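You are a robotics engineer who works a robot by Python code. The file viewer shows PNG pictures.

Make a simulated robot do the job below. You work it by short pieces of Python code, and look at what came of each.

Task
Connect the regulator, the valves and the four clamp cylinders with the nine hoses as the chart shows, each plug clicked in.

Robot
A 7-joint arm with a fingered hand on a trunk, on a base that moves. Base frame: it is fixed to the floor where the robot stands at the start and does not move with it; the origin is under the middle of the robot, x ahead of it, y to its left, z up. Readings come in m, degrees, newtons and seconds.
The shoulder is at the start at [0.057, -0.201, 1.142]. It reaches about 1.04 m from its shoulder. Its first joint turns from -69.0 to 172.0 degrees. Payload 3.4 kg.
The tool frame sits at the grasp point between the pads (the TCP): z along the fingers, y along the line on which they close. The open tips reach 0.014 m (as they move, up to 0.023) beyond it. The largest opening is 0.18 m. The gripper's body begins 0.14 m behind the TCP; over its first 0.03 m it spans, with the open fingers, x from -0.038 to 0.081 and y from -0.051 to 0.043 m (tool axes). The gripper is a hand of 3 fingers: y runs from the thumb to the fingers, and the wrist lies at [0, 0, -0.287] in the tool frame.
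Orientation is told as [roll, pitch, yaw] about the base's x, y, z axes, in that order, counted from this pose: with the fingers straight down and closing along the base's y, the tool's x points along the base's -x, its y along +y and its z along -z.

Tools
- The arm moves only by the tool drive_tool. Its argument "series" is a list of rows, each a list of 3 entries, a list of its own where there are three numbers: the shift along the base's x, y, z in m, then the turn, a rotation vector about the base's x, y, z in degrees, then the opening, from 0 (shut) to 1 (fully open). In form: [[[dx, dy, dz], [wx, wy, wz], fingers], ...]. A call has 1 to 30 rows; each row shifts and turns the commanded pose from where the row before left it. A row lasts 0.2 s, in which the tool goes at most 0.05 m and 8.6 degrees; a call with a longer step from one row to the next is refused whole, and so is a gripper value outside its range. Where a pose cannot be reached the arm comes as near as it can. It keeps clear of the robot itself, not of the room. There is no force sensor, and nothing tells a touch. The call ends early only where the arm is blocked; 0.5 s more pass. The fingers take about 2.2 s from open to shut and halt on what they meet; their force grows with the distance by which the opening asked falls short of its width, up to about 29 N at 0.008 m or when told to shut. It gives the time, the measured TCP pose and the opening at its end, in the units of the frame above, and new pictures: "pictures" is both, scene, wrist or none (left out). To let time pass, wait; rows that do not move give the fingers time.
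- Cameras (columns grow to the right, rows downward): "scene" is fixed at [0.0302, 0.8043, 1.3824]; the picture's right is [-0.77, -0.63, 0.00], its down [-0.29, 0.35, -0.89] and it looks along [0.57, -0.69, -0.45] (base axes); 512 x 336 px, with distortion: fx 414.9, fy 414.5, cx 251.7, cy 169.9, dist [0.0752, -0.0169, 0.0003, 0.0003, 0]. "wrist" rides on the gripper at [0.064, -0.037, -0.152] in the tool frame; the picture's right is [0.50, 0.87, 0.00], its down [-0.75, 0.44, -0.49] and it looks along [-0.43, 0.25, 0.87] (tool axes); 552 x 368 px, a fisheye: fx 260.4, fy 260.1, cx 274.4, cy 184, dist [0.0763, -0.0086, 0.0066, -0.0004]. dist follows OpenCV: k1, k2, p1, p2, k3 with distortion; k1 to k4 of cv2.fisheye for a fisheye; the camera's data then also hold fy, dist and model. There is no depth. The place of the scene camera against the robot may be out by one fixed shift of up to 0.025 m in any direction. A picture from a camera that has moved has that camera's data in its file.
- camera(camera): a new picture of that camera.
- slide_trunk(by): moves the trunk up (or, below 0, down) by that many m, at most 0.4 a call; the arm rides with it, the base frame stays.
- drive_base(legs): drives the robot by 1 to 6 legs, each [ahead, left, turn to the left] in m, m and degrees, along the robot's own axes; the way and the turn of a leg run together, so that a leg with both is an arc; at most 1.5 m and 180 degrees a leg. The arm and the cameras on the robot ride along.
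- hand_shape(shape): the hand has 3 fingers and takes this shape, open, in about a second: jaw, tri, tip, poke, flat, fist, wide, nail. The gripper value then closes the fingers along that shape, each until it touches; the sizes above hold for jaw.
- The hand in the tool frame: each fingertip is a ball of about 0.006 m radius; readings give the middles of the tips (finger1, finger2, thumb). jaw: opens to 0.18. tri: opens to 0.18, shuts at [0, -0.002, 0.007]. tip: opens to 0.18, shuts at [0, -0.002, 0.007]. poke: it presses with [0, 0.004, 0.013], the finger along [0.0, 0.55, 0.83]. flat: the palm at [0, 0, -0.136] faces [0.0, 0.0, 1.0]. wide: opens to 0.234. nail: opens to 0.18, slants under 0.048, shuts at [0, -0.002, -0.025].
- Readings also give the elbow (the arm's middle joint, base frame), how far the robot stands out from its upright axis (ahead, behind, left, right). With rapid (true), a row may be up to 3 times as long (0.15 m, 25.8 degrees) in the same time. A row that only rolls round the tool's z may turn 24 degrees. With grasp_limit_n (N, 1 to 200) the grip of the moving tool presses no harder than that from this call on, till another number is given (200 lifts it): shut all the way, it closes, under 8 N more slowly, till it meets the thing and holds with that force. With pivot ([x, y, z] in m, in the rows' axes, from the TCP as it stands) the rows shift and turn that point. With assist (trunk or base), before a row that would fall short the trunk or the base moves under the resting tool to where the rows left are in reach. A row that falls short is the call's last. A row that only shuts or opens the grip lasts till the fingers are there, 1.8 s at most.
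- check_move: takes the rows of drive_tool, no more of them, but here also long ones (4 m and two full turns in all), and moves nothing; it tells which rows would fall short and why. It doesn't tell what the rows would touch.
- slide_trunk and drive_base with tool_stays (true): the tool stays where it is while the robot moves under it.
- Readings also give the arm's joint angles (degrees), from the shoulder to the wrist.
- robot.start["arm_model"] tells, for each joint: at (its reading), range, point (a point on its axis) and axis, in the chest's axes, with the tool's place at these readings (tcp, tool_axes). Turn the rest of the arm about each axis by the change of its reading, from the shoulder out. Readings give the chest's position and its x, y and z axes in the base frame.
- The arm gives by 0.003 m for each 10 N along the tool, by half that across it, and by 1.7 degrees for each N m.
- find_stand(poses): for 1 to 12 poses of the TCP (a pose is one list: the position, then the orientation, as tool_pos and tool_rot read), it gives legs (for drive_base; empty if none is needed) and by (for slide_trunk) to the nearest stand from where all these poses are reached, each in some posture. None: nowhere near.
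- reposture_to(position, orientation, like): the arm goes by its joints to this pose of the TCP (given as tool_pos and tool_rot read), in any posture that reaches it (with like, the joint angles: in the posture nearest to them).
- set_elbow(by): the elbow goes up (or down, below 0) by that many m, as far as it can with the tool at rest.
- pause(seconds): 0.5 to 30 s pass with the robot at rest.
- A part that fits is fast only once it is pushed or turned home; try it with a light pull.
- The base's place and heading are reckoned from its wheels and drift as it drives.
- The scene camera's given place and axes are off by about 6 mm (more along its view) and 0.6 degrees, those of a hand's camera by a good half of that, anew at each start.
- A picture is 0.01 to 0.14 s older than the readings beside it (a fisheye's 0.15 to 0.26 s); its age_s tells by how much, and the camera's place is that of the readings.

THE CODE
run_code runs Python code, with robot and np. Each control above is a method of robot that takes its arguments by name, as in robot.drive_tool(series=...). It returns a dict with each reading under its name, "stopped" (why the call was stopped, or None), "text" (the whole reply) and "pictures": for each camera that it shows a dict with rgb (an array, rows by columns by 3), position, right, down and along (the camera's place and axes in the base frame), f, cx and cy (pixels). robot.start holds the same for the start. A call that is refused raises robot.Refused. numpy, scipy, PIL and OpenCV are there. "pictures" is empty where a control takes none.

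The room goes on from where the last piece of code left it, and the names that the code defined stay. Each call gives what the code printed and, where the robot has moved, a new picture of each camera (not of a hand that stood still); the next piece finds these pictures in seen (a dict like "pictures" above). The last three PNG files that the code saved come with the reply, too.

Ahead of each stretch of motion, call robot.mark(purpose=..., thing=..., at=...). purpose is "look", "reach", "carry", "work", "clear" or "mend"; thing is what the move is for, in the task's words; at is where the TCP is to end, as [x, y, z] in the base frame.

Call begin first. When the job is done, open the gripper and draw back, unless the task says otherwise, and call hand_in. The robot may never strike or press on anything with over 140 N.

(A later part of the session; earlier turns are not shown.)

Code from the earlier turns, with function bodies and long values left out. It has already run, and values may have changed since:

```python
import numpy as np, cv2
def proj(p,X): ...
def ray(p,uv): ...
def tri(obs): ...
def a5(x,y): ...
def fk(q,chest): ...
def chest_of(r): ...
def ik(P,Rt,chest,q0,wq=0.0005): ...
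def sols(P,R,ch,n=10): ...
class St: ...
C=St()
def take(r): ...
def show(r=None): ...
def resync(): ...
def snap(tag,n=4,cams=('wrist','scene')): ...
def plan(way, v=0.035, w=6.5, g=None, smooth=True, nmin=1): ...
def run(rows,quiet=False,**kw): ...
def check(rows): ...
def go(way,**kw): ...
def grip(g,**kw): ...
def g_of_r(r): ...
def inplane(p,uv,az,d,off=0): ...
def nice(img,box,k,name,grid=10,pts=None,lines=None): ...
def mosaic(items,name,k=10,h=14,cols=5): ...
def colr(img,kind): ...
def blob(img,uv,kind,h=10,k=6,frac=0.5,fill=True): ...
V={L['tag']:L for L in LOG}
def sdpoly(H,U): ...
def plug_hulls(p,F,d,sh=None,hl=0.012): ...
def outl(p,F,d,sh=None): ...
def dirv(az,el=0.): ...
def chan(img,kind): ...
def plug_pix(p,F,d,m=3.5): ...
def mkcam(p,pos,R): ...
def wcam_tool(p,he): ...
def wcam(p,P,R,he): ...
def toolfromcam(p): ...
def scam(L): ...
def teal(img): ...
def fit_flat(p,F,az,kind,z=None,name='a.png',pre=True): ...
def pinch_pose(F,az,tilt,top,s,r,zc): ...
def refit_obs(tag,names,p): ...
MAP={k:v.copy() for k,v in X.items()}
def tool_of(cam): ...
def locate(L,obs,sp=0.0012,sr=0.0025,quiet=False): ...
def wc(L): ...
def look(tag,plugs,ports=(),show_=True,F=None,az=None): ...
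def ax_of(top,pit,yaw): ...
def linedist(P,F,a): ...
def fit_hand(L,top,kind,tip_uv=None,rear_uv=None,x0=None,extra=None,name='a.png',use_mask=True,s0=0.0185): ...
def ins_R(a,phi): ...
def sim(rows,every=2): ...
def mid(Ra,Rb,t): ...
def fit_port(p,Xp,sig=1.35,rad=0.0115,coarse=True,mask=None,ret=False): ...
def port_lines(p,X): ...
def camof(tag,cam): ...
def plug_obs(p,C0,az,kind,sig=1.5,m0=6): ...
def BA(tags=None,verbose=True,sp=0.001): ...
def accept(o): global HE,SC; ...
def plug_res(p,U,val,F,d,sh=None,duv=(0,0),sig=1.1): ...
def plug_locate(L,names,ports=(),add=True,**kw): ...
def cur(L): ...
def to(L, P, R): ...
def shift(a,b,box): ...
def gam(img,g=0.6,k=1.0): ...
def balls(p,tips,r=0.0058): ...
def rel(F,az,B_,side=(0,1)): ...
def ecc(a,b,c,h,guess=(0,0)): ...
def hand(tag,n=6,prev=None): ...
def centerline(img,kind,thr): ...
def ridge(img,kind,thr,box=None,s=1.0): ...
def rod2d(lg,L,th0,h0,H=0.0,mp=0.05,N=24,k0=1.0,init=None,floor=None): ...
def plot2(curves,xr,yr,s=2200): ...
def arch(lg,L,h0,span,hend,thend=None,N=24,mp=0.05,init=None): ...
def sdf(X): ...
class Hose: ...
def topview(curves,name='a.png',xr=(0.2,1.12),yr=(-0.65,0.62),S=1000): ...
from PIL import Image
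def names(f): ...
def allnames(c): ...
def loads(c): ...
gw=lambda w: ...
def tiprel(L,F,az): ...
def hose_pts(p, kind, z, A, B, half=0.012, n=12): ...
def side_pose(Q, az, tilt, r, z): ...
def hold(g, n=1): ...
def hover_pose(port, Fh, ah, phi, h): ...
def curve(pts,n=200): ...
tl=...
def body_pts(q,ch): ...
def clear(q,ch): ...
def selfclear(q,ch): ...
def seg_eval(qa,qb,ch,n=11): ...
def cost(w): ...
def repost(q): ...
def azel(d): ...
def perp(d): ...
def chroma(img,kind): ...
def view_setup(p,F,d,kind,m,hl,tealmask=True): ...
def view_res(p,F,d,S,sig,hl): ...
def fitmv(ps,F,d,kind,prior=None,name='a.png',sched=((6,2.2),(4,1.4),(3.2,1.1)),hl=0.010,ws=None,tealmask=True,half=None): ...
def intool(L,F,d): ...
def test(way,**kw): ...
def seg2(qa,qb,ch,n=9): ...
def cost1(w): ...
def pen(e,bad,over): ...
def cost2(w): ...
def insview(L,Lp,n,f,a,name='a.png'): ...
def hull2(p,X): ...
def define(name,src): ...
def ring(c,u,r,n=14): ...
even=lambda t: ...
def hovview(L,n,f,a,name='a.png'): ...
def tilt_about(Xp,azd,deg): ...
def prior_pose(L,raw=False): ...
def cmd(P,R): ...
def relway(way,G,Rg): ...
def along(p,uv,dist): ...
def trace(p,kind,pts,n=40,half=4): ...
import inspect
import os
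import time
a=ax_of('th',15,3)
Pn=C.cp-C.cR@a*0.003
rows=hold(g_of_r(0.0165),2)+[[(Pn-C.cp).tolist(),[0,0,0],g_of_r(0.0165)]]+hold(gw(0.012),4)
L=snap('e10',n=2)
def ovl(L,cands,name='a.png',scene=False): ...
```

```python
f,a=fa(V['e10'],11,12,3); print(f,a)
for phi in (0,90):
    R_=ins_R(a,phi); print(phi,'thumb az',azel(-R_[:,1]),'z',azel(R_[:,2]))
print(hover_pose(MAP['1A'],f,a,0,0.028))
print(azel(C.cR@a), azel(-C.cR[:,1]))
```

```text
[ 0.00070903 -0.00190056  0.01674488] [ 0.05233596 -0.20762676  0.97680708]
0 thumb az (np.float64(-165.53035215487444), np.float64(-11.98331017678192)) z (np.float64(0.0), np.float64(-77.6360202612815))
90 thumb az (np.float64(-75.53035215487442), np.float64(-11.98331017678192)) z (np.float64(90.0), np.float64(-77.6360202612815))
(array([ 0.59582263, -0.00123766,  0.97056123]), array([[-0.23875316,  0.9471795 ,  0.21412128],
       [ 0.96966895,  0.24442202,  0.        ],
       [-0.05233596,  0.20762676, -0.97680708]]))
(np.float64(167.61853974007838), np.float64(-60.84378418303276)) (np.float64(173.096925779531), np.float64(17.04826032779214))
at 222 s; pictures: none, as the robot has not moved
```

```python
define('insR','''
def insR(a,th):
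    R=ins_R(a,0.); t=azel(-R[:,1])[0]; return Rot.from_rotvec([0,0,np.radians(th-t)]).as_matrix()@R
def hov(n,f,a,th,h=0.028):
    R=insR(a,th); return MAP[n]+UP*h-R@(f+a*SH['sl']),R
def simway(H,way,f,a,P0,R0):
    W=[(P0+R0@(f-a*0.029),-R0@a)]+[(w[0]+w[1]@(f-a*0.029),-w[1]@a) for w in way]
    return H.carry(W)
def sideview(curves,name=None,xr=(0.1,1.0),zr=(0.55,1.45),S=700):
    im=np.full((int((zr[1]-zr[0])*S),int((xr[1]-xr[0])*S),3),255,np.uint8); T=lambda P:np.c_[(np.array(P)@BX-xr[0])*S,(zr[1]-np.array(P)[:,2])*S].astype(np.int32)
    for c,h in BOXES: cv2.polylines(im,[T([c+BX*h[0]*a+UP*h[2]*b for a,b in((1,1),(1,-1),(-1,-1),(-1,1))])],True,(120,120,120))
    for X,col in curves: cv2.polylines(im,[T(X)],False,col,1,cv2.LINE_AA); cv2.polylines(im,[T(X[-2:])],False,col,3)
    if name: Image.fromarray(im).save(name)
    return im
COLS=[(255,0,0),(255,140,0),(0,160,0),(0,160,200),(0,0,255),(160,0,200),(0,0,0),(120,80,0),(255,0,150),(100,100,100)]
def showsim(hist,name='a.png'):
    cs=[(X,COLS[i%10]) for i,X in enumerate(hist)]; t=topview(cs,None,xr=(0.15,1.05),S=700); s=sideview(cs); h=min(len(t),len(s)); Image.fromarray(np.hstack([t[:h],s[:h]])).save(name)
''')
Pt,Rt=cur(V['e10'])
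way=[(np.array([0.315,0.385,0.87]),Rt),(np.array([0.35,0.37,1.02]),insR(a,195)),(np.array([0.43,0.32,1.17]),insR(a,245)),(np.array([0.45,0.20,1.24]),insR(a,305)),(np.array([0.44,0.04,1.21]),insR(a,358)),(np.array([0.47,0.0,1.08]),insR(a,360)),(np.array([0.56,0.0,1.0]),insR(a,360)),hov('1A',f,a,360)]
test([cmd(P,R)+(0,) for P,R in way])
H=Hose([Pt+Rt@(f-a*0.029),[0.345,0.385,0.82],[0.39,0.38,0.85],[0.6,0.35,0.85],[0.84,0.31,0.85]])
t0=time.time(); hist=simway(H,way,f,a,Pt,Rt); print(time.time()-t0)
for X in hist: print(X[-1].round(3),X[:,2].max().round(3))
showsim(hist)
```

```text
0 [0.31 0.39 0.77] [ 51.   0. -95.  93.  67. -85. 101.] e 0.0 0.0 dq 2 clear -0.018 [0.34 0.02 1.1 ]
4 [0.32 0.38 0.9 ] [ 60.   3. -89. 110.  72. -96. 109.] e 0.0 0.0 dq 5 clear 0.047 [0.38 0.   1.15]
8 [0.35 0.36 1.  ] [  72.    0.  -90.  125.   67. -106.  109.] e 0.0 0.0 dq 3 clear 0.132 [0.41 0.02 1.22]
12 [0.39 0.34 1.08] [  80.    7.  -81.  130.   74. -104.   82.] e 0.0 0.0 dq 8 clear 0.193 [ 0.43 -0.03  1.28]
16 [0.43 0.31 1.16] [  84.   14.  -70.  128.   86. -102.   47.] e 0.0 0.0 dq 9 clear 0.246 [ 0.43 -0.08  1.32]
20 [0.44 0.26 1.2 ] [  84.   22.  -62.  127.   95. -103.   15.] e 0.0 0.0 dq 8 clear 0.268 [ 0.41 -0.13  1.32]
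24 [0.45 0.21 1.23] [  84.   27.  -55.  123.  105. -108.  -17.] e 0.0 0.0 dq 8 clear 0.293 [ 0.4  -0.16  1.32]
28 [0.45 0.14 1.23] [  81.   33.  -49.  121.  111. -114.  -48.] e 0.0 0.0 dq 8 clear 0.296 [ 0.38 -0.2   1.31]
32 [0.44 0.07 1.21] [  84.   43.  -54.  121.  116. -115.  -81.] e 0.0 0.0 dq 9 clear 0.281 [ 0.35 -0.25  1.33]
36 [0.46 0.01 1.13] [  77.   50.  -60.  122.  106. -112. -104.] e 0.0 0.0 dq 4 clear 0.200 [ 0.31 -0.29  1.3 ]
40 [ 0.53 -0.01  1.02] [  69.   46.  -67.  108.   91. -105. -119.] e 0.0 0.0 dq 6 clear 0.091 [ 0.32 -0.27  1.25]
43 [ 0.6  -0.01  0.97] [  69.   38.  -70.   90.   84. -101. -130.] e 0.0 0.0 dq 5 clear 0.031 [ 0.35 -0.22  1.24]
4.68386173248291
[0.829 0.312 0.849] 0.849
[0.859 0.31  0.85 ] 0.913
[0.83  0.314 0.847] 1.067
[0.807 0.315 0.848] 1.212
[0.707 0.295 0.848] 1.28
[0.671 0.268 0.848] 1.251
[0.672 0.269 0.846] 1.13
[0.673 0.27  0.848] 1.06
[0.673 0.271 0.848] 1.039
at 222 s; pictures: a.png
```

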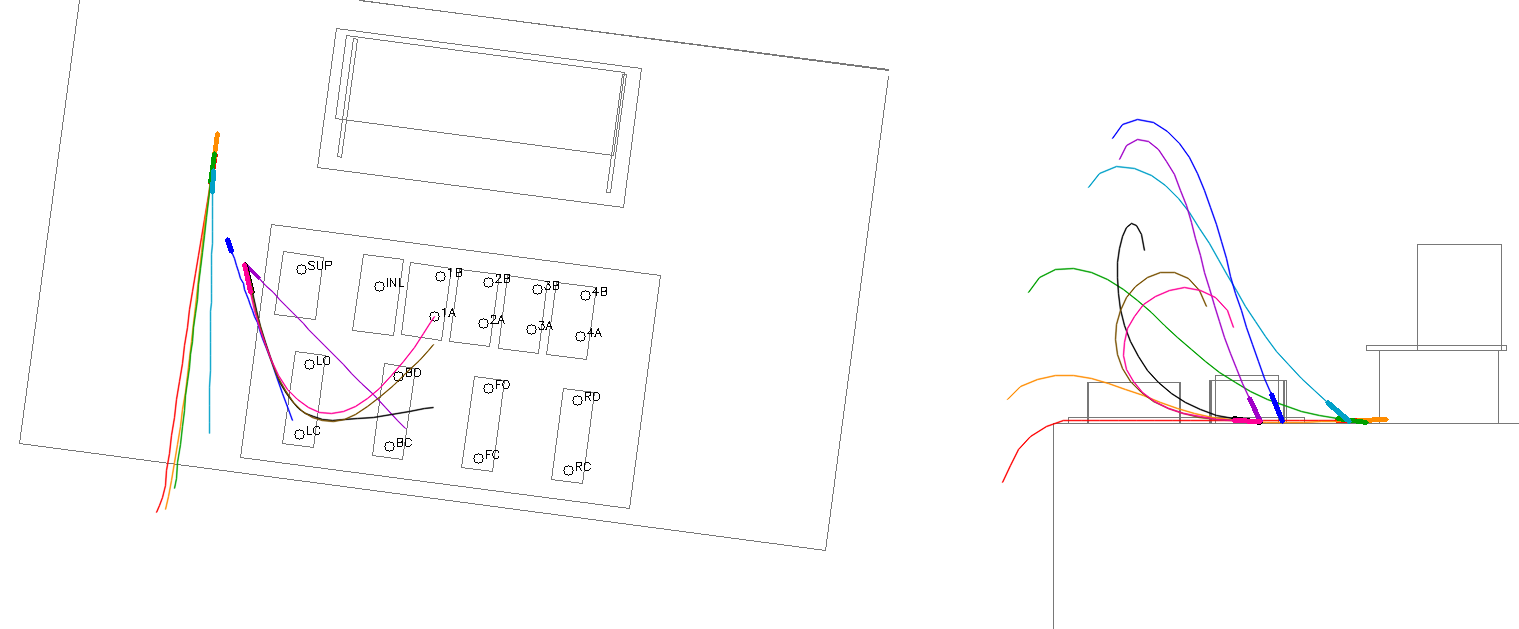

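```python
define('plan2','''
def poses_of(rows):
    P=[C.cp.copy()]; R=[C.cR.copy()]; G=[C.g]
    for d,w,g in rows: P.append(P[-1]+d); R.append(Rot.from_rotvec(np.radians(w)).as_matrix()@R[-1]); G.append(g)
    return np.array(P),np.array(R),np.array(G)
def plan2(way,box=5,v=0.04,w=7.8,**kw):
    # as plan, then averaged over one swing of the hose
    P,R,G=poses_of(plan(way,v=v,w=w,smooth=False,**kw)); n=len(P); Q=Rot.from_matrix(R); rows=[]; Pp,Rp=P[0],R[0]
    for i in range(1,n+box-1):
        j=np.clip(np.arange(i-box+1,i+1),0,n-1); P_=P[j].mean(0); R_=Q[j].mean().as_matrix()
        rows.append([(P_-Pp).round(6).tolist(),np.degrees(Rot.from_matrix(R_@Rp.T).as_rotvec()).round(4).tolist(),float(np.clip(G[j].mean(),0,1))]); Pp,Rp=P_,R_
    return rows
def testrows(rows,step=4):
    c=chest_of(C.r); q=C.q.copy(); P,R,G=poses_of(rows); worst=0
    for i in range(1,len(P)):
        qn,e1,e2=ik(P[i],R[i],q,c); dq=np.abs(qn-q).max(); q=qn
        if i%step==0 or i==len(P)-1 or e1>0.002 or dq>16: print(i,P[i].round(2),q.round(0),'e %.1f dq %.0f clear %.3f'%(e1*1e3,dq,clear(q,c)))
''')
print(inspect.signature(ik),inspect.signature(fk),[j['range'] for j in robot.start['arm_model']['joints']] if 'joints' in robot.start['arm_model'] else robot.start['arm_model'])
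import dis
print(ik(C.cp,C.cR,C.q,chest_of(C.r)) if True else 0)
```

```text
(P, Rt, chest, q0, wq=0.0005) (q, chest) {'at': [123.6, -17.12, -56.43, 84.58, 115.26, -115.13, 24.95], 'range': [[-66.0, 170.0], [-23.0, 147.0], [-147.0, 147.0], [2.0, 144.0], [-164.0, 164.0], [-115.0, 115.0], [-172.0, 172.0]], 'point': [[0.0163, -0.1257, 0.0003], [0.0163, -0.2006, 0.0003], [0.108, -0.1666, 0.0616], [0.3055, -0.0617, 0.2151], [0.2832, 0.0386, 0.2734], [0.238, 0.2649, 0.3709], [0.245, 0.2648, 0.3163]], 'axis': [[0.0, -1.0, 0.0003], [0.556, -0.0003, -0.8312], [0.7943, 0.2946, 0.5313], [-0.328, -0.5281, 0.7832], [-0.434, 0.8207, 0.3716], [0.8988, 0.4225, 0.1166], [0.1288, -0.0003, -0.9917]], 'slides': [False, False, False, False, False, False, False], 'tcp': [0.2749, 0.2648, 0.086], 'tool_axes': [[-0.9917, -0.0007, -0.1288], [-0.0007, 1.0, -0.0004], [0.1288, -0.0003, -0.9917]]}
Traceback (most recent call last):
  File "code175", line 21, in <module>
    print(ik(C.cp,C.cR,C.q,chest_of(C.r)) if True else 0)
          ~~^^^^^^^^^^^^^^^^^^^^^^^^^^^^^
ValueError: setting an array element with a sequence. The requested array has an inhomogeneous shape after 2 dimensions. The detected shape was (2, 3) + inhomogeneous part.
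at 222 s; pictures: none, as the robot has not moved
```

```python
print(ik(C.cp,C.cR,chest_of(C.r),C.q))
define('testrows','''
def testrows(rows,step=4):
    c=chest_of(C.r); q=C.q.copy(); P,R,G=poses_of(rows)
    for i in range(1,len(P)):
        qn,e1,e2=ik(P[i],R[i],c,q); dq=np.abs(qn-q).max(); q=qn
        if i%step==0 or i==len(P)-1 or e1>0.002 or e2>1 or dq>16: print(i,P[i].round(2),q.round(0),'e %.1f %.1f dq %.0f clear %.3f'%(e1*1e3,e2,dq,clear(q,c)))
def tl(R,az,deg):
    # lean the tool so that its tip goes toward az
    return Rot.from_rotvec(np.cross(-UP,dirv(az))*np.radians(deg)).as_matrix()@R
''')
way=[(np.array([0.315,0.385,0.87]),Rt),(np.array([0.40,0.37,1.06]),insR(a,180)),(np.array([0.56,0.34,1.28]),insR(a,205)),(np.array([0.52,0.29,1.28]),insR(a,262)),(np.array([0.44,0.19,1.25]),insR(a,320)),(np.array([0.42,0.04,1.18]),insR(a,358)),(np.array([0.44,0.0,1.06]),insR(a,360)),(np.array([0.56,0.0,0.995]),insR(a,360)),hov('1A',f,a,360)]
rows=plan2([cmd(P,R)+(0,) for P,R in way]); print(len(rows)); testrows(rows)
H=Hose([Pt+Rt@(f-a*0.029),[0.345,0.385,0.82],[0.39,0.38,0.85],[0.6,0.35,0.85],[0.84,0.31,0.85]])
hist=simway(H,way,f,a,Pt,Rt)
for X in hist: print(X[-1].round(3),X[:,2].max().round(3))
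showsim(hist)
```

```text
(array([ 49.5059126 ,  -0.57065188, -96.39235555,  90.24884439,
        66.02586152, -82.88773857,  99.82149208]), np.float64(8.026206931210049e-06), np.float64(2.0213610578597727e-06))
WARNING overwriting ['testrows', 'tl']
48
4 [0.32 0.38 0.81] [ 53.   2. -93.  99.  69. -88. 104.] e 0.0 0.0 dq 4 clear -0.004
8 [0.35 0.37 0.96] [  66.    1.  -87.  114.   72. -101.  114.] e 0.0 0.0 dq 4 clear 0.086
12 [0.43 0.36 1.09] [  80.    1.  -79.  117.   75. -111.  108.] e 0.0 0.0 dq 4 clear 0.209
16 [0.52 0.34 1.22] [  90.    3.  -68.  105.   83. -112.   79.] e 0.1 0.0 dq 8 clear 0.307
20 [0.55 0.32 1.28] [  94.    7.  -62.  100.   87. -112.   49.] e 0.0 0.0 dq 7 clear 0.349
24 [0.53 0.29 1.28] [  90.   13.  -58.  106.   92. -111.   20.] e 0.0 0.0 dq 7 clear 0.346
28 [0.49 0.25 1.27] [  86.   19.  -52.  112.  100. -113.   -9.] e 0.0 0.0 dq 7 clear 0.336
32 [0.45 0.19 1.25] [  83.   26.  -49.  118.  109. -115.  -37.] e 0.0 0.0 dq 8 clear 0.314
36 [0.43 0.08 1.2 ] [  80.   41.  -51.  125.  115. -115.  -75.] e 0.1 0.0 dq 10 clear 0.266
40 [0.44 0.01 1.09] [  67.   51.  -55.  126.  101. -112. -104.] e 0.0 0.0 dq 6 clear 0.164
44 [ 0.55 -0.01  1.  ] [  64.   43.  -62.  104.   85. -107. -122.] e 0.1 0.0 dq 7 clear 0.065
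48 [ 0.6  -0.01  0.97] [  65.   37.  -65.   90.   81. -105. -130.] e 0.0 0.0 dq 1 clear 0.031
[0.829 0.312 0.849] 0.849
[0.859 0.31  0.85 ] 0.913
[0.859 0.311 0.847] 1.105
[0.739 0.324 0.853] 1.317
[0.683 0.326 0.851] 1.317
[0.66  0.316 0.848] 1.289
[0.658 0.314 0.848] 1.222
[0.658 0.315 0.846] 1.112
[0.659 0.317 0.848] 1.053
[0.659 0.318 0.848] 1.032
at 222 s; pictures: a.png
```

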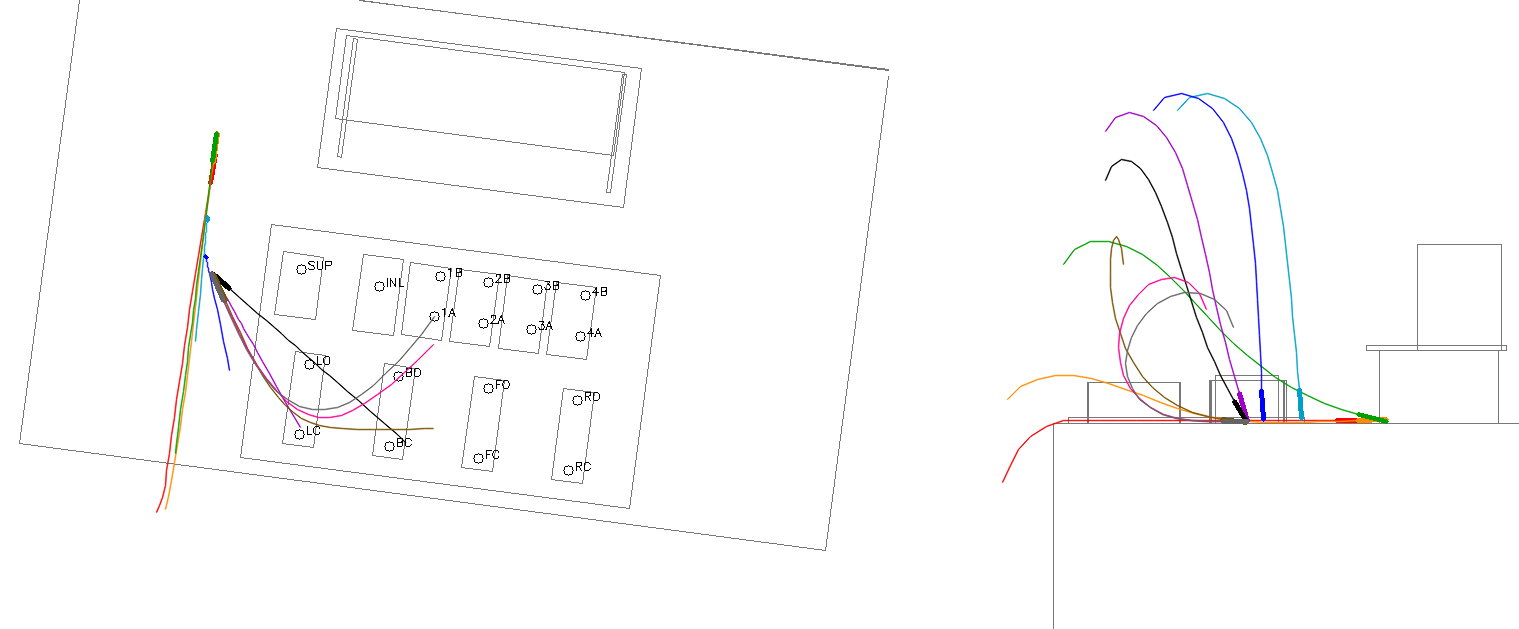

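```python
print(C.r['text'][:1500])
print(robot.start['text'][:1500] if 'text' in robot.start else robot.start.keys())
for z in (1.30,1.34,1.38):
    way=[(np.array([0.315,0.385,0.87]),Rt),(np.array([0.40,0.37,1.08]),insR(a,180)),(np.array([0.56,0.34,z]),insR(a,205)),(np.array([0.52,0.29,z]),tl(insR(a,262),30,10))]
    rows=plan2([cmd(P,R)+(0,) for P,R in way]); print(z,len(rows),ok(rows))
```

```text
t: 221.9
tool_pos: [0.31, 0.3903, 0.748]
tool_rot: [-17.1, 0.0, -96.9]
gripper_width: 0.012
shape: jaw
fingertips: [[0.0102, 0.0055, 0.0075], [-0.0097, 0.006, 0.0071], [0.0003, -0.0092, 0.0059]]
joint angles: [49.3, -0.5, -96.5, 91.0, 65.6, -82.8, 100.6]
elbow: [0.3399, 0.023, 1.0909]
joints allow a turn about the tool's z of: [100.0, -270.0]
trunk travel left (down, up): [-0.449, 0.093]
robot x, y, heading: [0.0266, 0.1919, 0.1]
stands out: [0.414, 0.287, 0.285, 0.272]
chest position: [0.0322, 0.1913, 1.3434]
chest axes: [[1.0, -0.0025, -0.0071], [0.0026, 1.0, 0.0011], [0.0071, -0.0012, 1.0]]
t: 0.0
tool_pos: [0.3297, 0.2642, 1.1924]
tool_rot: [0.0, 0.1, 0.0]
gripper_width: 0.18
shape: jaw
fingertips: [[0.0832, 0.0478, 0.0068], [-0.083, 0.0479, 0.0079], [-0.0003, -0.0956, 0.007]]
joint angles: [123.6, -17.1, -56.4, 84.6, 115.3, -115.1, 25.0]
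elbow: [0.3709, -0.0643, 1.3191]
trunk travel left (down, up): [-0.25, 0.292]
robot x, y, heading: [0.0005, 0.0002, 0.0]
stands out: [0.452, 0.256, 0.321, 0.275]
chest position: [0.0402, 0.0008, 1.1426]
chest axes: [[0.9919, 0.0, -0.1267], [0.0, 1.0, 0.0003], [0.1267, -0.0003, 0.9919]]
1.3 28 (True, 'every row is in reach\nfingertips at the last pose, as now bent (base frame): [[0.512, 0.292, 1.291], [0.531, 0.289, 1.294], [0.52, 0.276, 1.289]]')
1.34 29 (True, 'every row is in reach\nfingertips at the last pose, as now bent (base frame): [[0.512, 0.292, 1.331], [0.531, 0.289, 1.334], [0.52, 0.276, 1.329]]')
1.38 30 (True, 'every row is in reach\nfingertips at the last pose, as now bent (base frame): [[0.512, 0.292, 1.37], [0.531, 0.289, 1.374], [0.52, 0.276, 1.369]]')
at 222 s; pictures: scene, wrist
```

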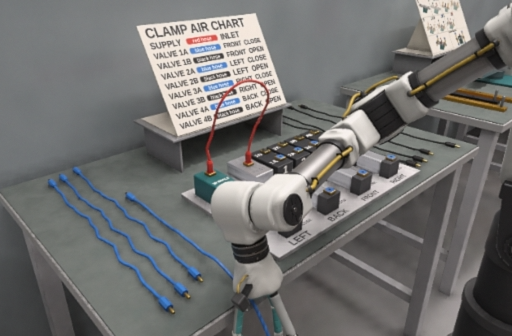

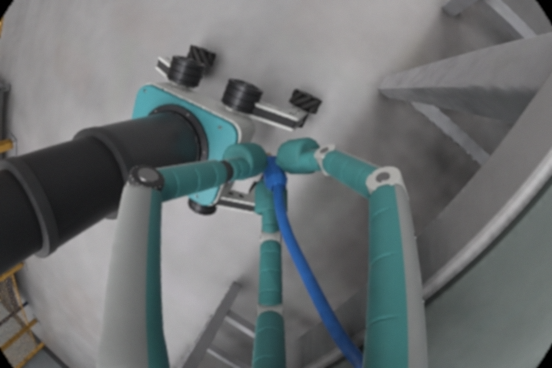

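```python
way=[(np.array([0.315,0.385,0.87]),Rt),(np.array([0.41,0.37,1.09]),insR(a,180)),(np.array([0.55,0.34,1.33]),insR(a,205)),(np.array([0.51,0.28,1.34]),tl(insR(a,272),20,8))]
rows=plan2([cmd(P,R)+(0,) for P,R in way]); print(len(rows),ok(rows)); testrows(rows)
if ok(rows)[0] and len(rows)<=30:
    robot.mark(purpose='carry',thing='blue hose',at=cmd(*hov('1A',f,a,360))[0].round(3).tolist())
    run(rows)
```

```text
30 (True, 'every row is in reach\nfingertips at the last pose, as now bent (base frame): [[0.501, 0.28, 1.33], [0.52, 0.281, 1.333], [0.511, 0.266, 1.329]]')
4 [0.32 0.38 0.81] [ 53.   2. -93.  99.  69. -88. 104.] e 0.0 0.0 dq 4 clear -0.004
8 [0.35 0.37 0.96] [  65.    2.  -86.  113.   74. -101.  114.] e 0.0 0.0 dq 4 clear 0.086
12 [0.42 0.36 1.1 ] [  80.   -0.  -78.  117.   77. -111.  111.] e 0.0 0.0 dq 3 clear 0.214
16 [0.5  0.34 1.24] [  91.    2.  -66.  106.   85. -115.   86.] e 0.0 0.0 dq 7 clear 0.328
20 [0.54 0.32 1.32] [  99.    4.  -61.   97.   89. -115.   57.] e 0.0 0.0 dq 7 clear 0.396
24 [0.53 0.3  1.33] [  96.   11.  -56.  105.   91. -113.   29.] e 0.0 0.0 dq 7 clear 0.402
28 [0.51 0.28 1.34] [  93.   15.  -51.  110.   95. -113.    6.] e 0.0 0.0 dq 4 clear 0.405
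30 [0.51 0.27 1.34] [  93.   15.  -51.  110.   95. -113.    3.] e 0.0 0.0 dq 1 clear 0.406
t 229.1 stopped None pos [0.5079, 0.2735, 1.3374] rot [14.5, -10.1, 1.1] w 0.0111 | err mm [-2.2  0.3 -0.4] deg [-0.1   0.47 -0.06]
   q [104.8, 21.0, -64.4, 110.1, 103.5, -99.2, 1.6] elbow [0.4001, -0.122, 1.4503] tip r [12.3 11.4  9.2] z [6.4 6.6 5.9]
at 229 s; pictures: scene, wrist
```

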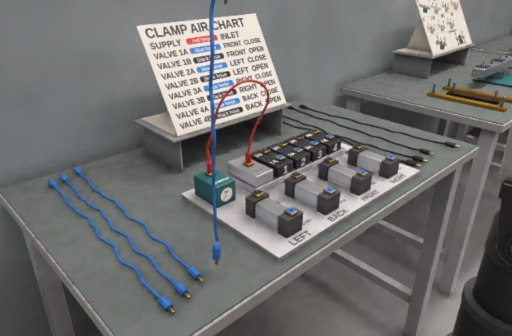

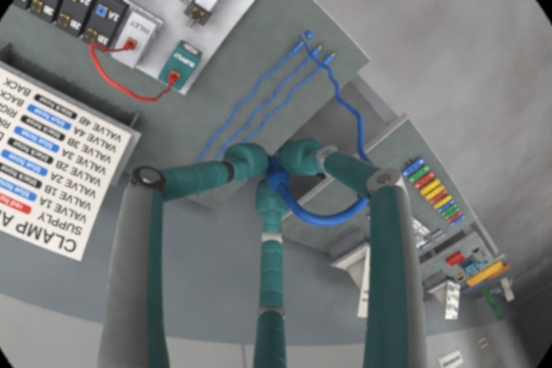

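```python
L=snap('f1',n=1); L['g']=0; V['f1']=L
ovl(L,[fa(L,11,15,3),fa(L,11,30,3)])
pw,ps=wc(L),scam(L)
Image.fromarray(np.hstack([cv2.resize(gam(pw['rgb'],0.8,1.1),(828,552),interpolation=cv2.INTER_CUBIC),cv2.resize(ps['rgb'],(841,552),interpolation=cv2.INTER_CUBIC)])).save('b.png')
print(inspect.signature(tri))
```

```text
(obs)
at 233 s; pictures: a.png, b.png
```

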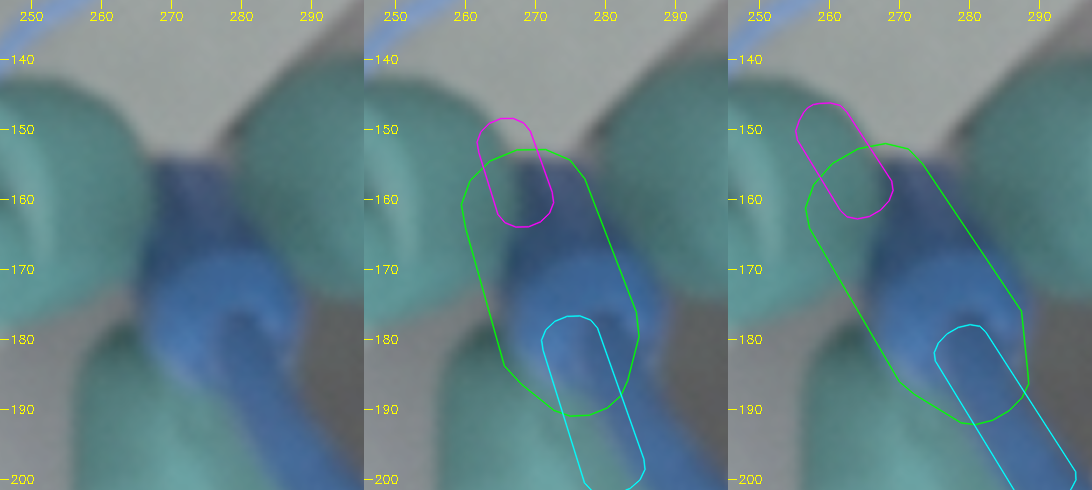

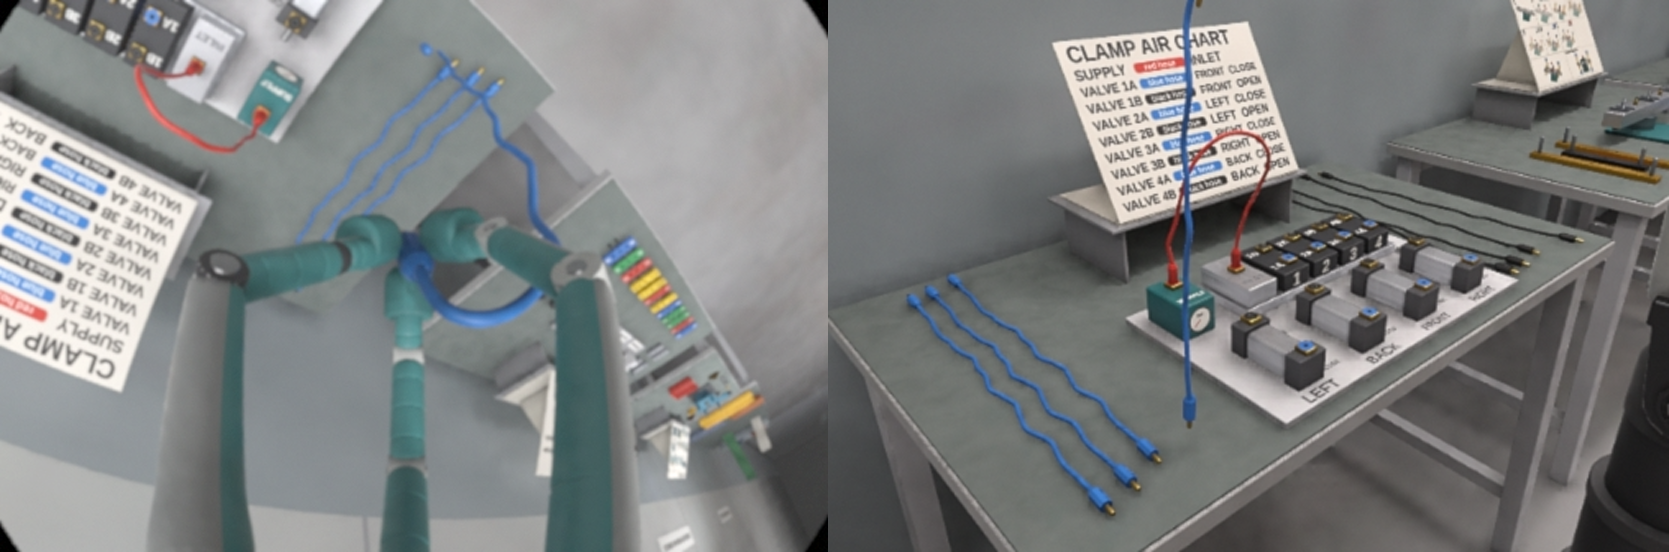

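```python
print(tri([(pw,(283.5,31.5)),(ps,((1190-828)*512/841,412*336/552))]))
f0,a0=fa(L,12,20,-8)
f1,a1=inhand2(L,'b',f0,a0,scene=False)
way=[(np.array([0.44,0.19,1.32]),tl(insR(a1,322),20,8)),(np.array([0.42,0.04,1.21]),insR(a1,356)),(np.array([0.43,0.0,1.08]),insR(a1,360)),(np.array([0.55,0.0,1.0]),insR(a1,360)),hov('1A',f1,a1,360)]
rows=plan2([cmd(P,R)+(0,) for P,R in way]); print(len(rows),ok(rows)); testrows(rows)
```

```text
(array([0.47537276, 0.35681406, 0.88043474]), [array([-0. , -0.1]), array([-0.1, -0. ])])
F [0.5117 0.2841 1.324 ] az,el [ -1.  -75.4] sd [0.6 0.4 1. ] [2.8 1.8] rad/off [ 0.11  0.   -0.  ] cost 11
tips s [11.2  9.5  6.8] dist [10.5 11.  11. ] f [-0.  -0.4 15.3] pitch 15.0 yaw -4.5
25 (True, 'every row is in reach\nfingertips at the last pose, as now bent (base frame): [[0.588, -0.008, 0.964], [0.6, 0.005, 0.958], [0.607, -0.007, 0.957]]')
4 [0.49 0.25 1.33] [ 103.   23.  -62.  110.  108. -101.  -11.] e 0.0 0.0 dq 5 clear 0.402
8 [0.45 0.2  1.32] [  99.   27.  -57.  111.  117. -110.  -39.] e 0.0 0.0 dq 7 clear 0.385
12 [0.43 0.1  1.25] [  94.   37.  -61.  117.  123. -115.  -72.] e 0.1 0.0 dq 10 clear 0.320
16 [0.43 0.01 1.13] [  84.   48.  -68.  124.  110. -114.  -98.] e 0.0 0.0 dq 5 clear 0.201
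20 [ 0.52 -0.01  1.02] [  75.   43.  -76.  108.   92. -108. -116.] e 0.1 0.0 dq 7 clear 0.092
24 [ 0.6  -0.01  0.97] [  74.   34.  -79.   87.   86. -104. -128.] e 0.0 0.0 dq 3 clear 0.031
25 [ 0.6  -0.01  0.97] [  74.   33.  -79.   86.   85. -104. -129.] e 0.0 0.0 dq 1 clear 0.029
at 236 s; pictures: scene, wrist, a.png
```

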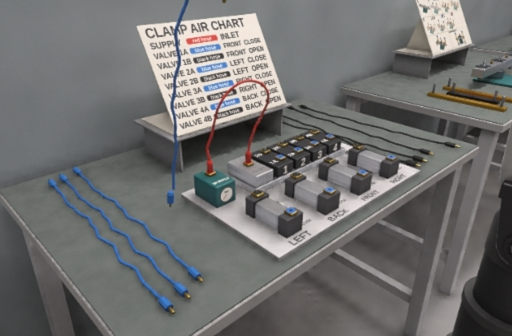

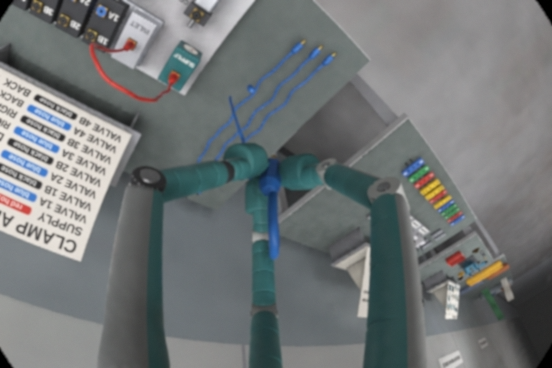

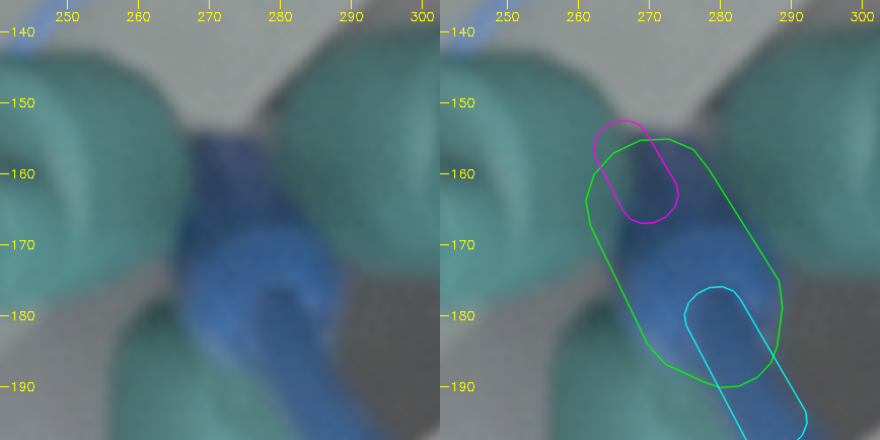

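```python
r=robot.camera(camera='wrist'); print(r.keys())
try: take(r); show()
except Exception as e: print(e)
L=snap('f2',n=1); L['g']=0; V['f2']=L
pw,ps=wc(L),scam(L)
nice(gam(pw['rgb'],0.7,1.2),(200,80,360,290),5,'a.png',20)
Image.fromarray(np.hstack([cv2.resize(gam(pw['rgb'],0.8,1.1),(828,552),interpolation=cv2.INTER_CUBIC),cv2.resize(ps['rgb'],(841,552),interpolation=cv2.INTER_CUBIC)])).save('b.png')
```

```text
dict_keys(['stopped', 'text', 'taken', 'pictures'])
'tool_pos'
at 239 s; pictures: a.png, b.png
```

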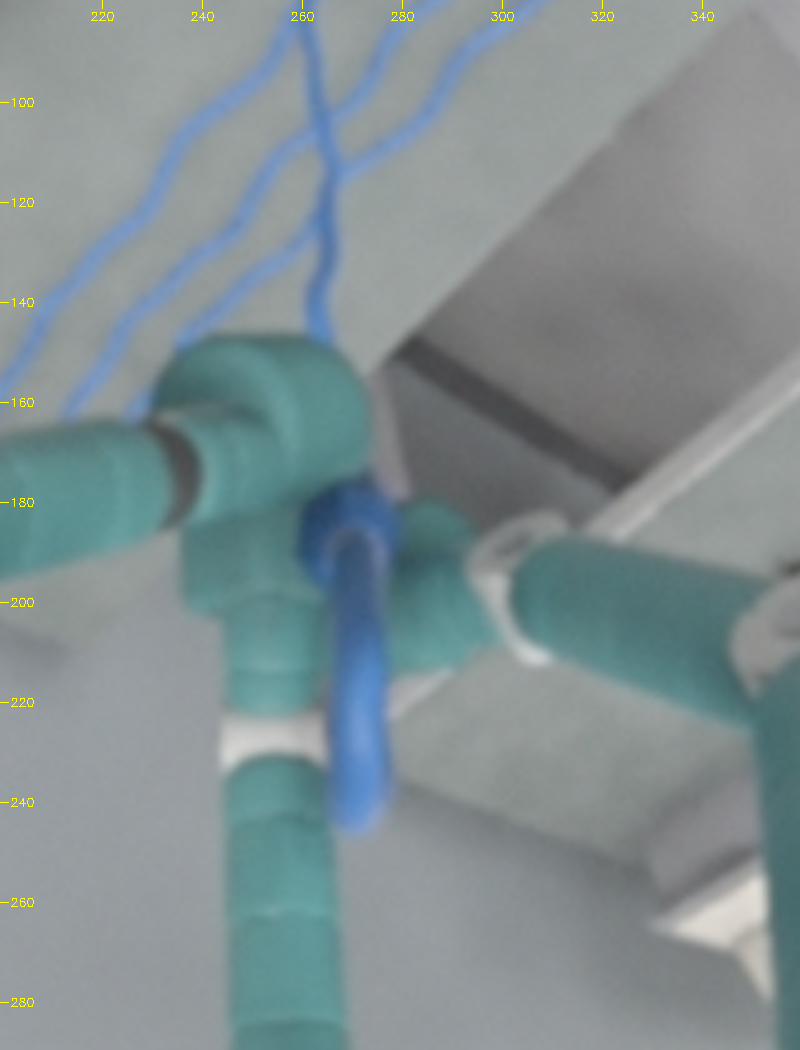

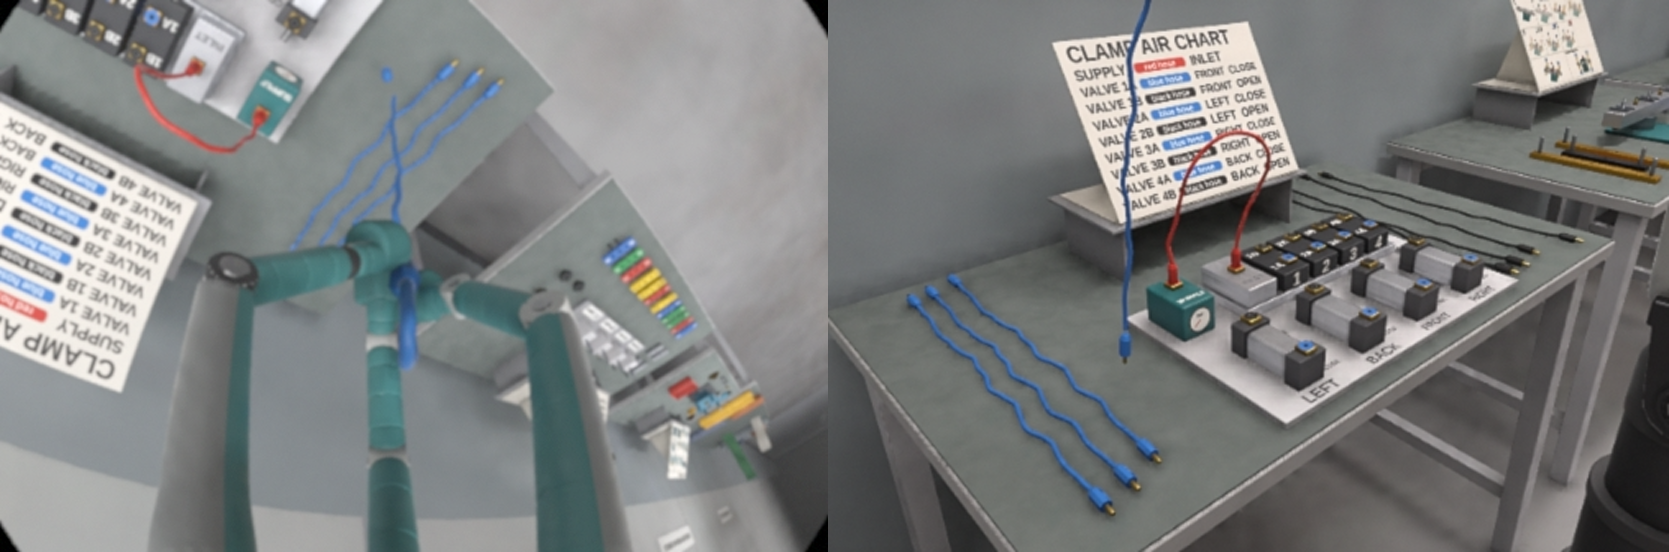

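```python
Rend=V['e10']['R']; Rend=cur(V['e10'])[1]
way=[(np.array([0.70,0.29,1.335]),tl(insR(a,218),20,12)),(np.array([0.69,0.29,1.25]),tl(insR(a,200),10,8)),(np.array([0.55,0.30,1.12]),insR(a,185)),(np.array([0.38,0.31,0.97]),insR(a,175)),(np.array([0.305,0.31,0.87]),Rend),(np.array([0.30,0.31,0.765]),Rend)]
rows=plan2([cmd(P,R)+(0,) for P,R in way],box=3,v=0.044,w=8.3); print(len(rows))
k,t=ok(rows); print(k,t[:200])
if k:
    robot.mark(purpose='mend',thing='blue hose',at=[0.30,0.303,0.765])
    run(rows,grasp_limit_n=10)
```

```text
28
True every row is in reach
fingertips at the last pose, as now bent (base frame): [[0.304, 0.28, 0.763], [0.287, 0.298, 0.762], [0.294, 0.303, 0.758]]
t 249.6 stopped None pos [0.2991, 0.3011, 0.7621] rot [-17.2, 0.0, -96.9] w 0.0001 | err mm [-1.  -1.8 -0.7] deg [ 0.13  0.1  -0.03]
   q [58.1, 12.4, -105.2, 107.6, 69.3, -75.7, 105.9] elbow [0.3655, -0.0631, 1.1334] tip r [21.6 11.6  4.1] z [-0.8  5.   6.6]
at 250 s; pictures: scene, wrist
```

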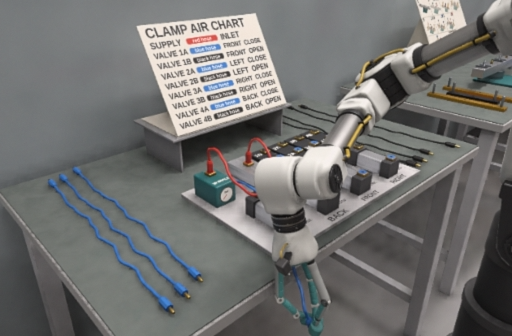

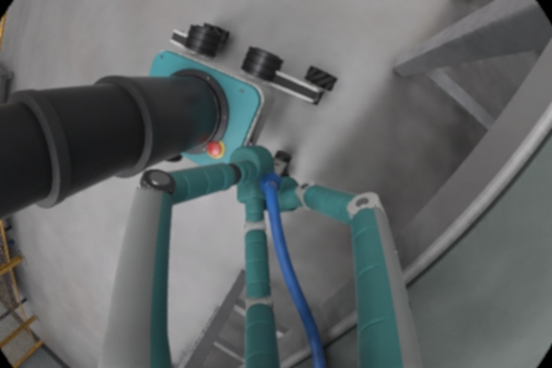

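```python
L=snap('f3',n=3); L['g']=0; V['f3']=L
pw,ps=wc(L),scam(L)
nice(gam(ps['rgb'],0.8,1.1),(180,120,340,250),8,'a.png',20)
nice(gam(pw['rgb'],0.7,1.2),(200,120,360,368),4,'b.png',20)
print(C.tips*1e3)
```

```text
[[-20.2   7.7  -0.8]
 [ -6.3  -9.7   5. ]
 [  0.4  -4.1   6.6]]
at 250 s; pictures: a.png, b.png
```

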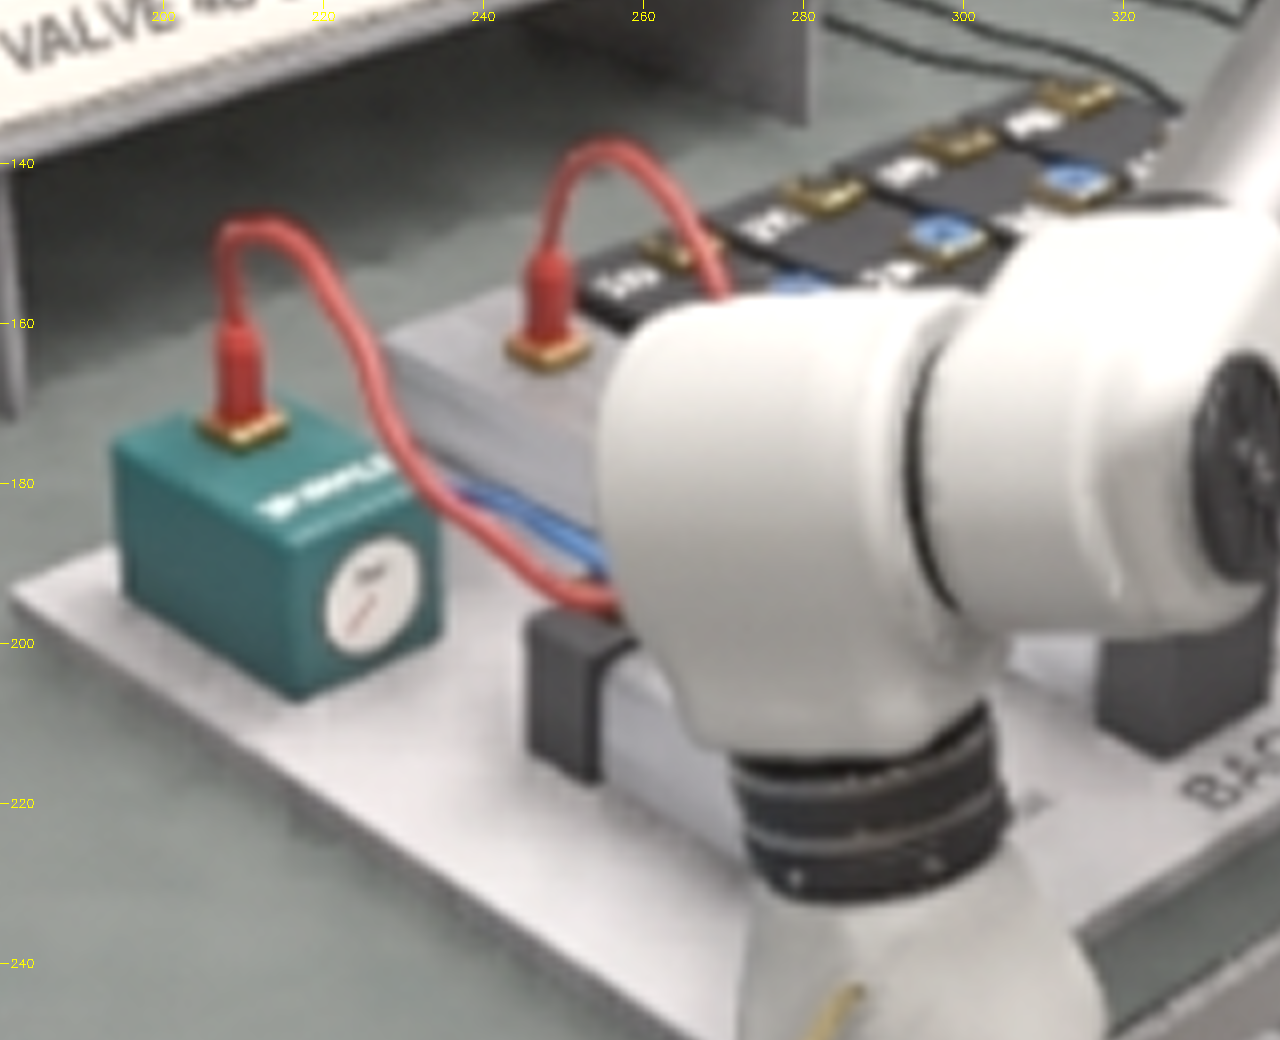

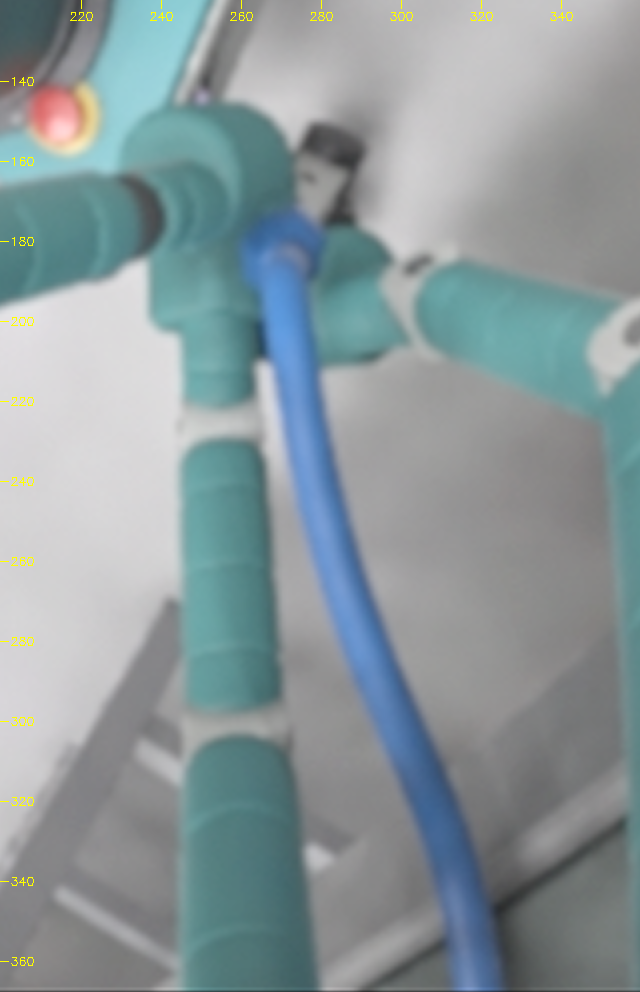

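```python
robot.mark(purpose='mend',thing='blue hose plug',at=C.cp.round(3).tolist())
run(hold(g_of_r(0.022),5),grasp_limit_n=3)
L=still('g1')
pw,ps=wc(L),scam(L)
nice(gam(pw['rgb'],0.7,1.2),(220,110,330,230),7,'a.png',10)
nice(gam(ps['rgb'],0.8,1.1),(260,250,350,336),9,'b.png',10)
```

```text
t 251.4 stopped None pos [0.2993, 0.3011, 0.7625] rot [-17.2, 0.0, -96.9] w 0.0323 | err mm [-0.8 -1.8 -0.3] deg [ 0.13  0.1  -0.03]
   q [58.1, 12.4, -105.1, 107.7, 69.3, -75.8, 106.0] elbow [0.3655, -0.0631, 1.1334] tip r [22.9 21.3 23. ] z [6.8 7.1 6.3]
at 251 s; pictures: scene, wrist, a.png, b.png
```

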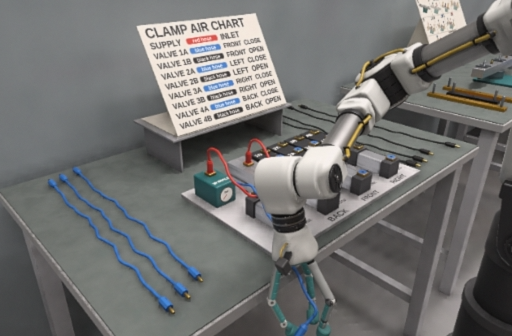

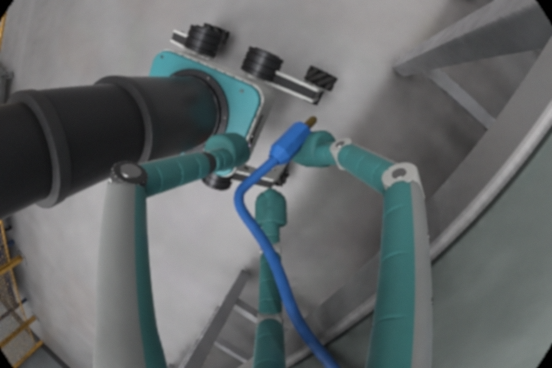

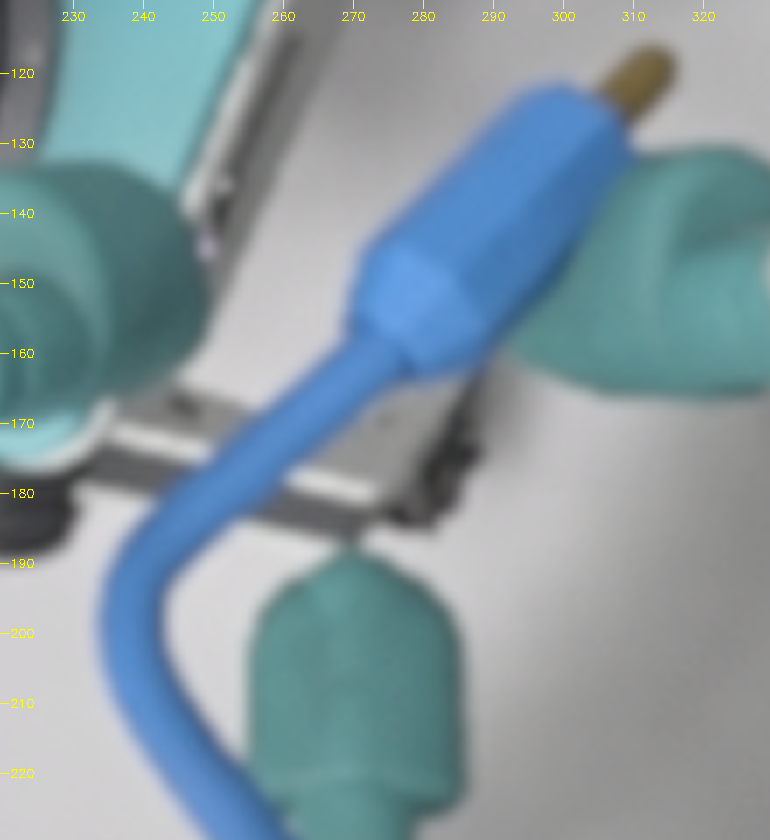

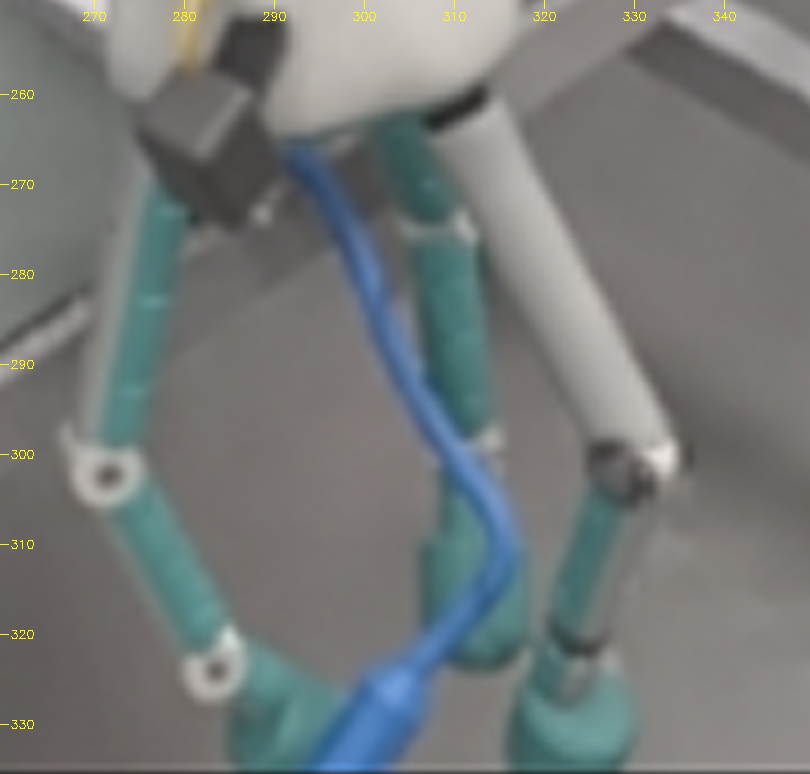

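```python
ps2=scam2(L)
Xr,e=tri([(pw,(274,159)),(ps2,(305,324))]); print(Xr,e)
Xk,e=tri([(pw,(238.5,197)),(ps2,(315.5,311))]); print(Xk,e)
Pt,Rt=cur(L); print('tool',Rt.T@(Xr-Pt)*1e3,Rt.T@(Xk-Pt)*1e3)
# the front lies on the ray through its pixel, 29 mm from the rear
o=pw['position']; 
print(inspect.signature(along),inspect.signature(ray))
for dist in np.arange(0.15,0.2,0.005):
    X=along(pw,(304,126),dist); print(round(dist,3),round(np.linalg.norm(X-Xr)*1e3,1),np.round(azel(X-Xr),0),proj(ps2,X)[0].round(0))
```

```text
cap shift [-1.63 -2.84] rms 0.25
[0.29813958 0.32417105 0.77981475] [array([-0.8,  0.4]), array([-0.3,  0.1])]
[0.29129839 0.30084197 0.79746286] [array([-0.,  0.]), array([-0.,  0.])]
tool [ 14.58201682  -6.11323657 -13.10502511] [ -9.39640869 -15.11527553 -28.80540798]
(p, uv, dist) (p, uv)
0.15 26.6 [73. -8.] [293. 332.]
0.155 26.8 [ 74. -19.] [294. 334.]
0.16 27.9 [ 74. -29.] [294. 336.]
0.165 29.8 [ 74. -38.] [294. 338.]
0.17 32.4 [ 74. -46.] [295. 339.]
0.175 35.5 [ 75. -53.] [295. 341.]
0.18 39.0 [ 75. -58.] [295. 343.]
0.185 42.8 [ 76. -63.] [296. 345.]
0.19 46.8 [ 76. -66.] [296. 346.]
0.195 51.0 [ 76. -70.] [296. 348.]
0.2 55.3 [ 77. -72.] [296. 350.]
at 251 s; pictures: none, as the robot has not moved
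```

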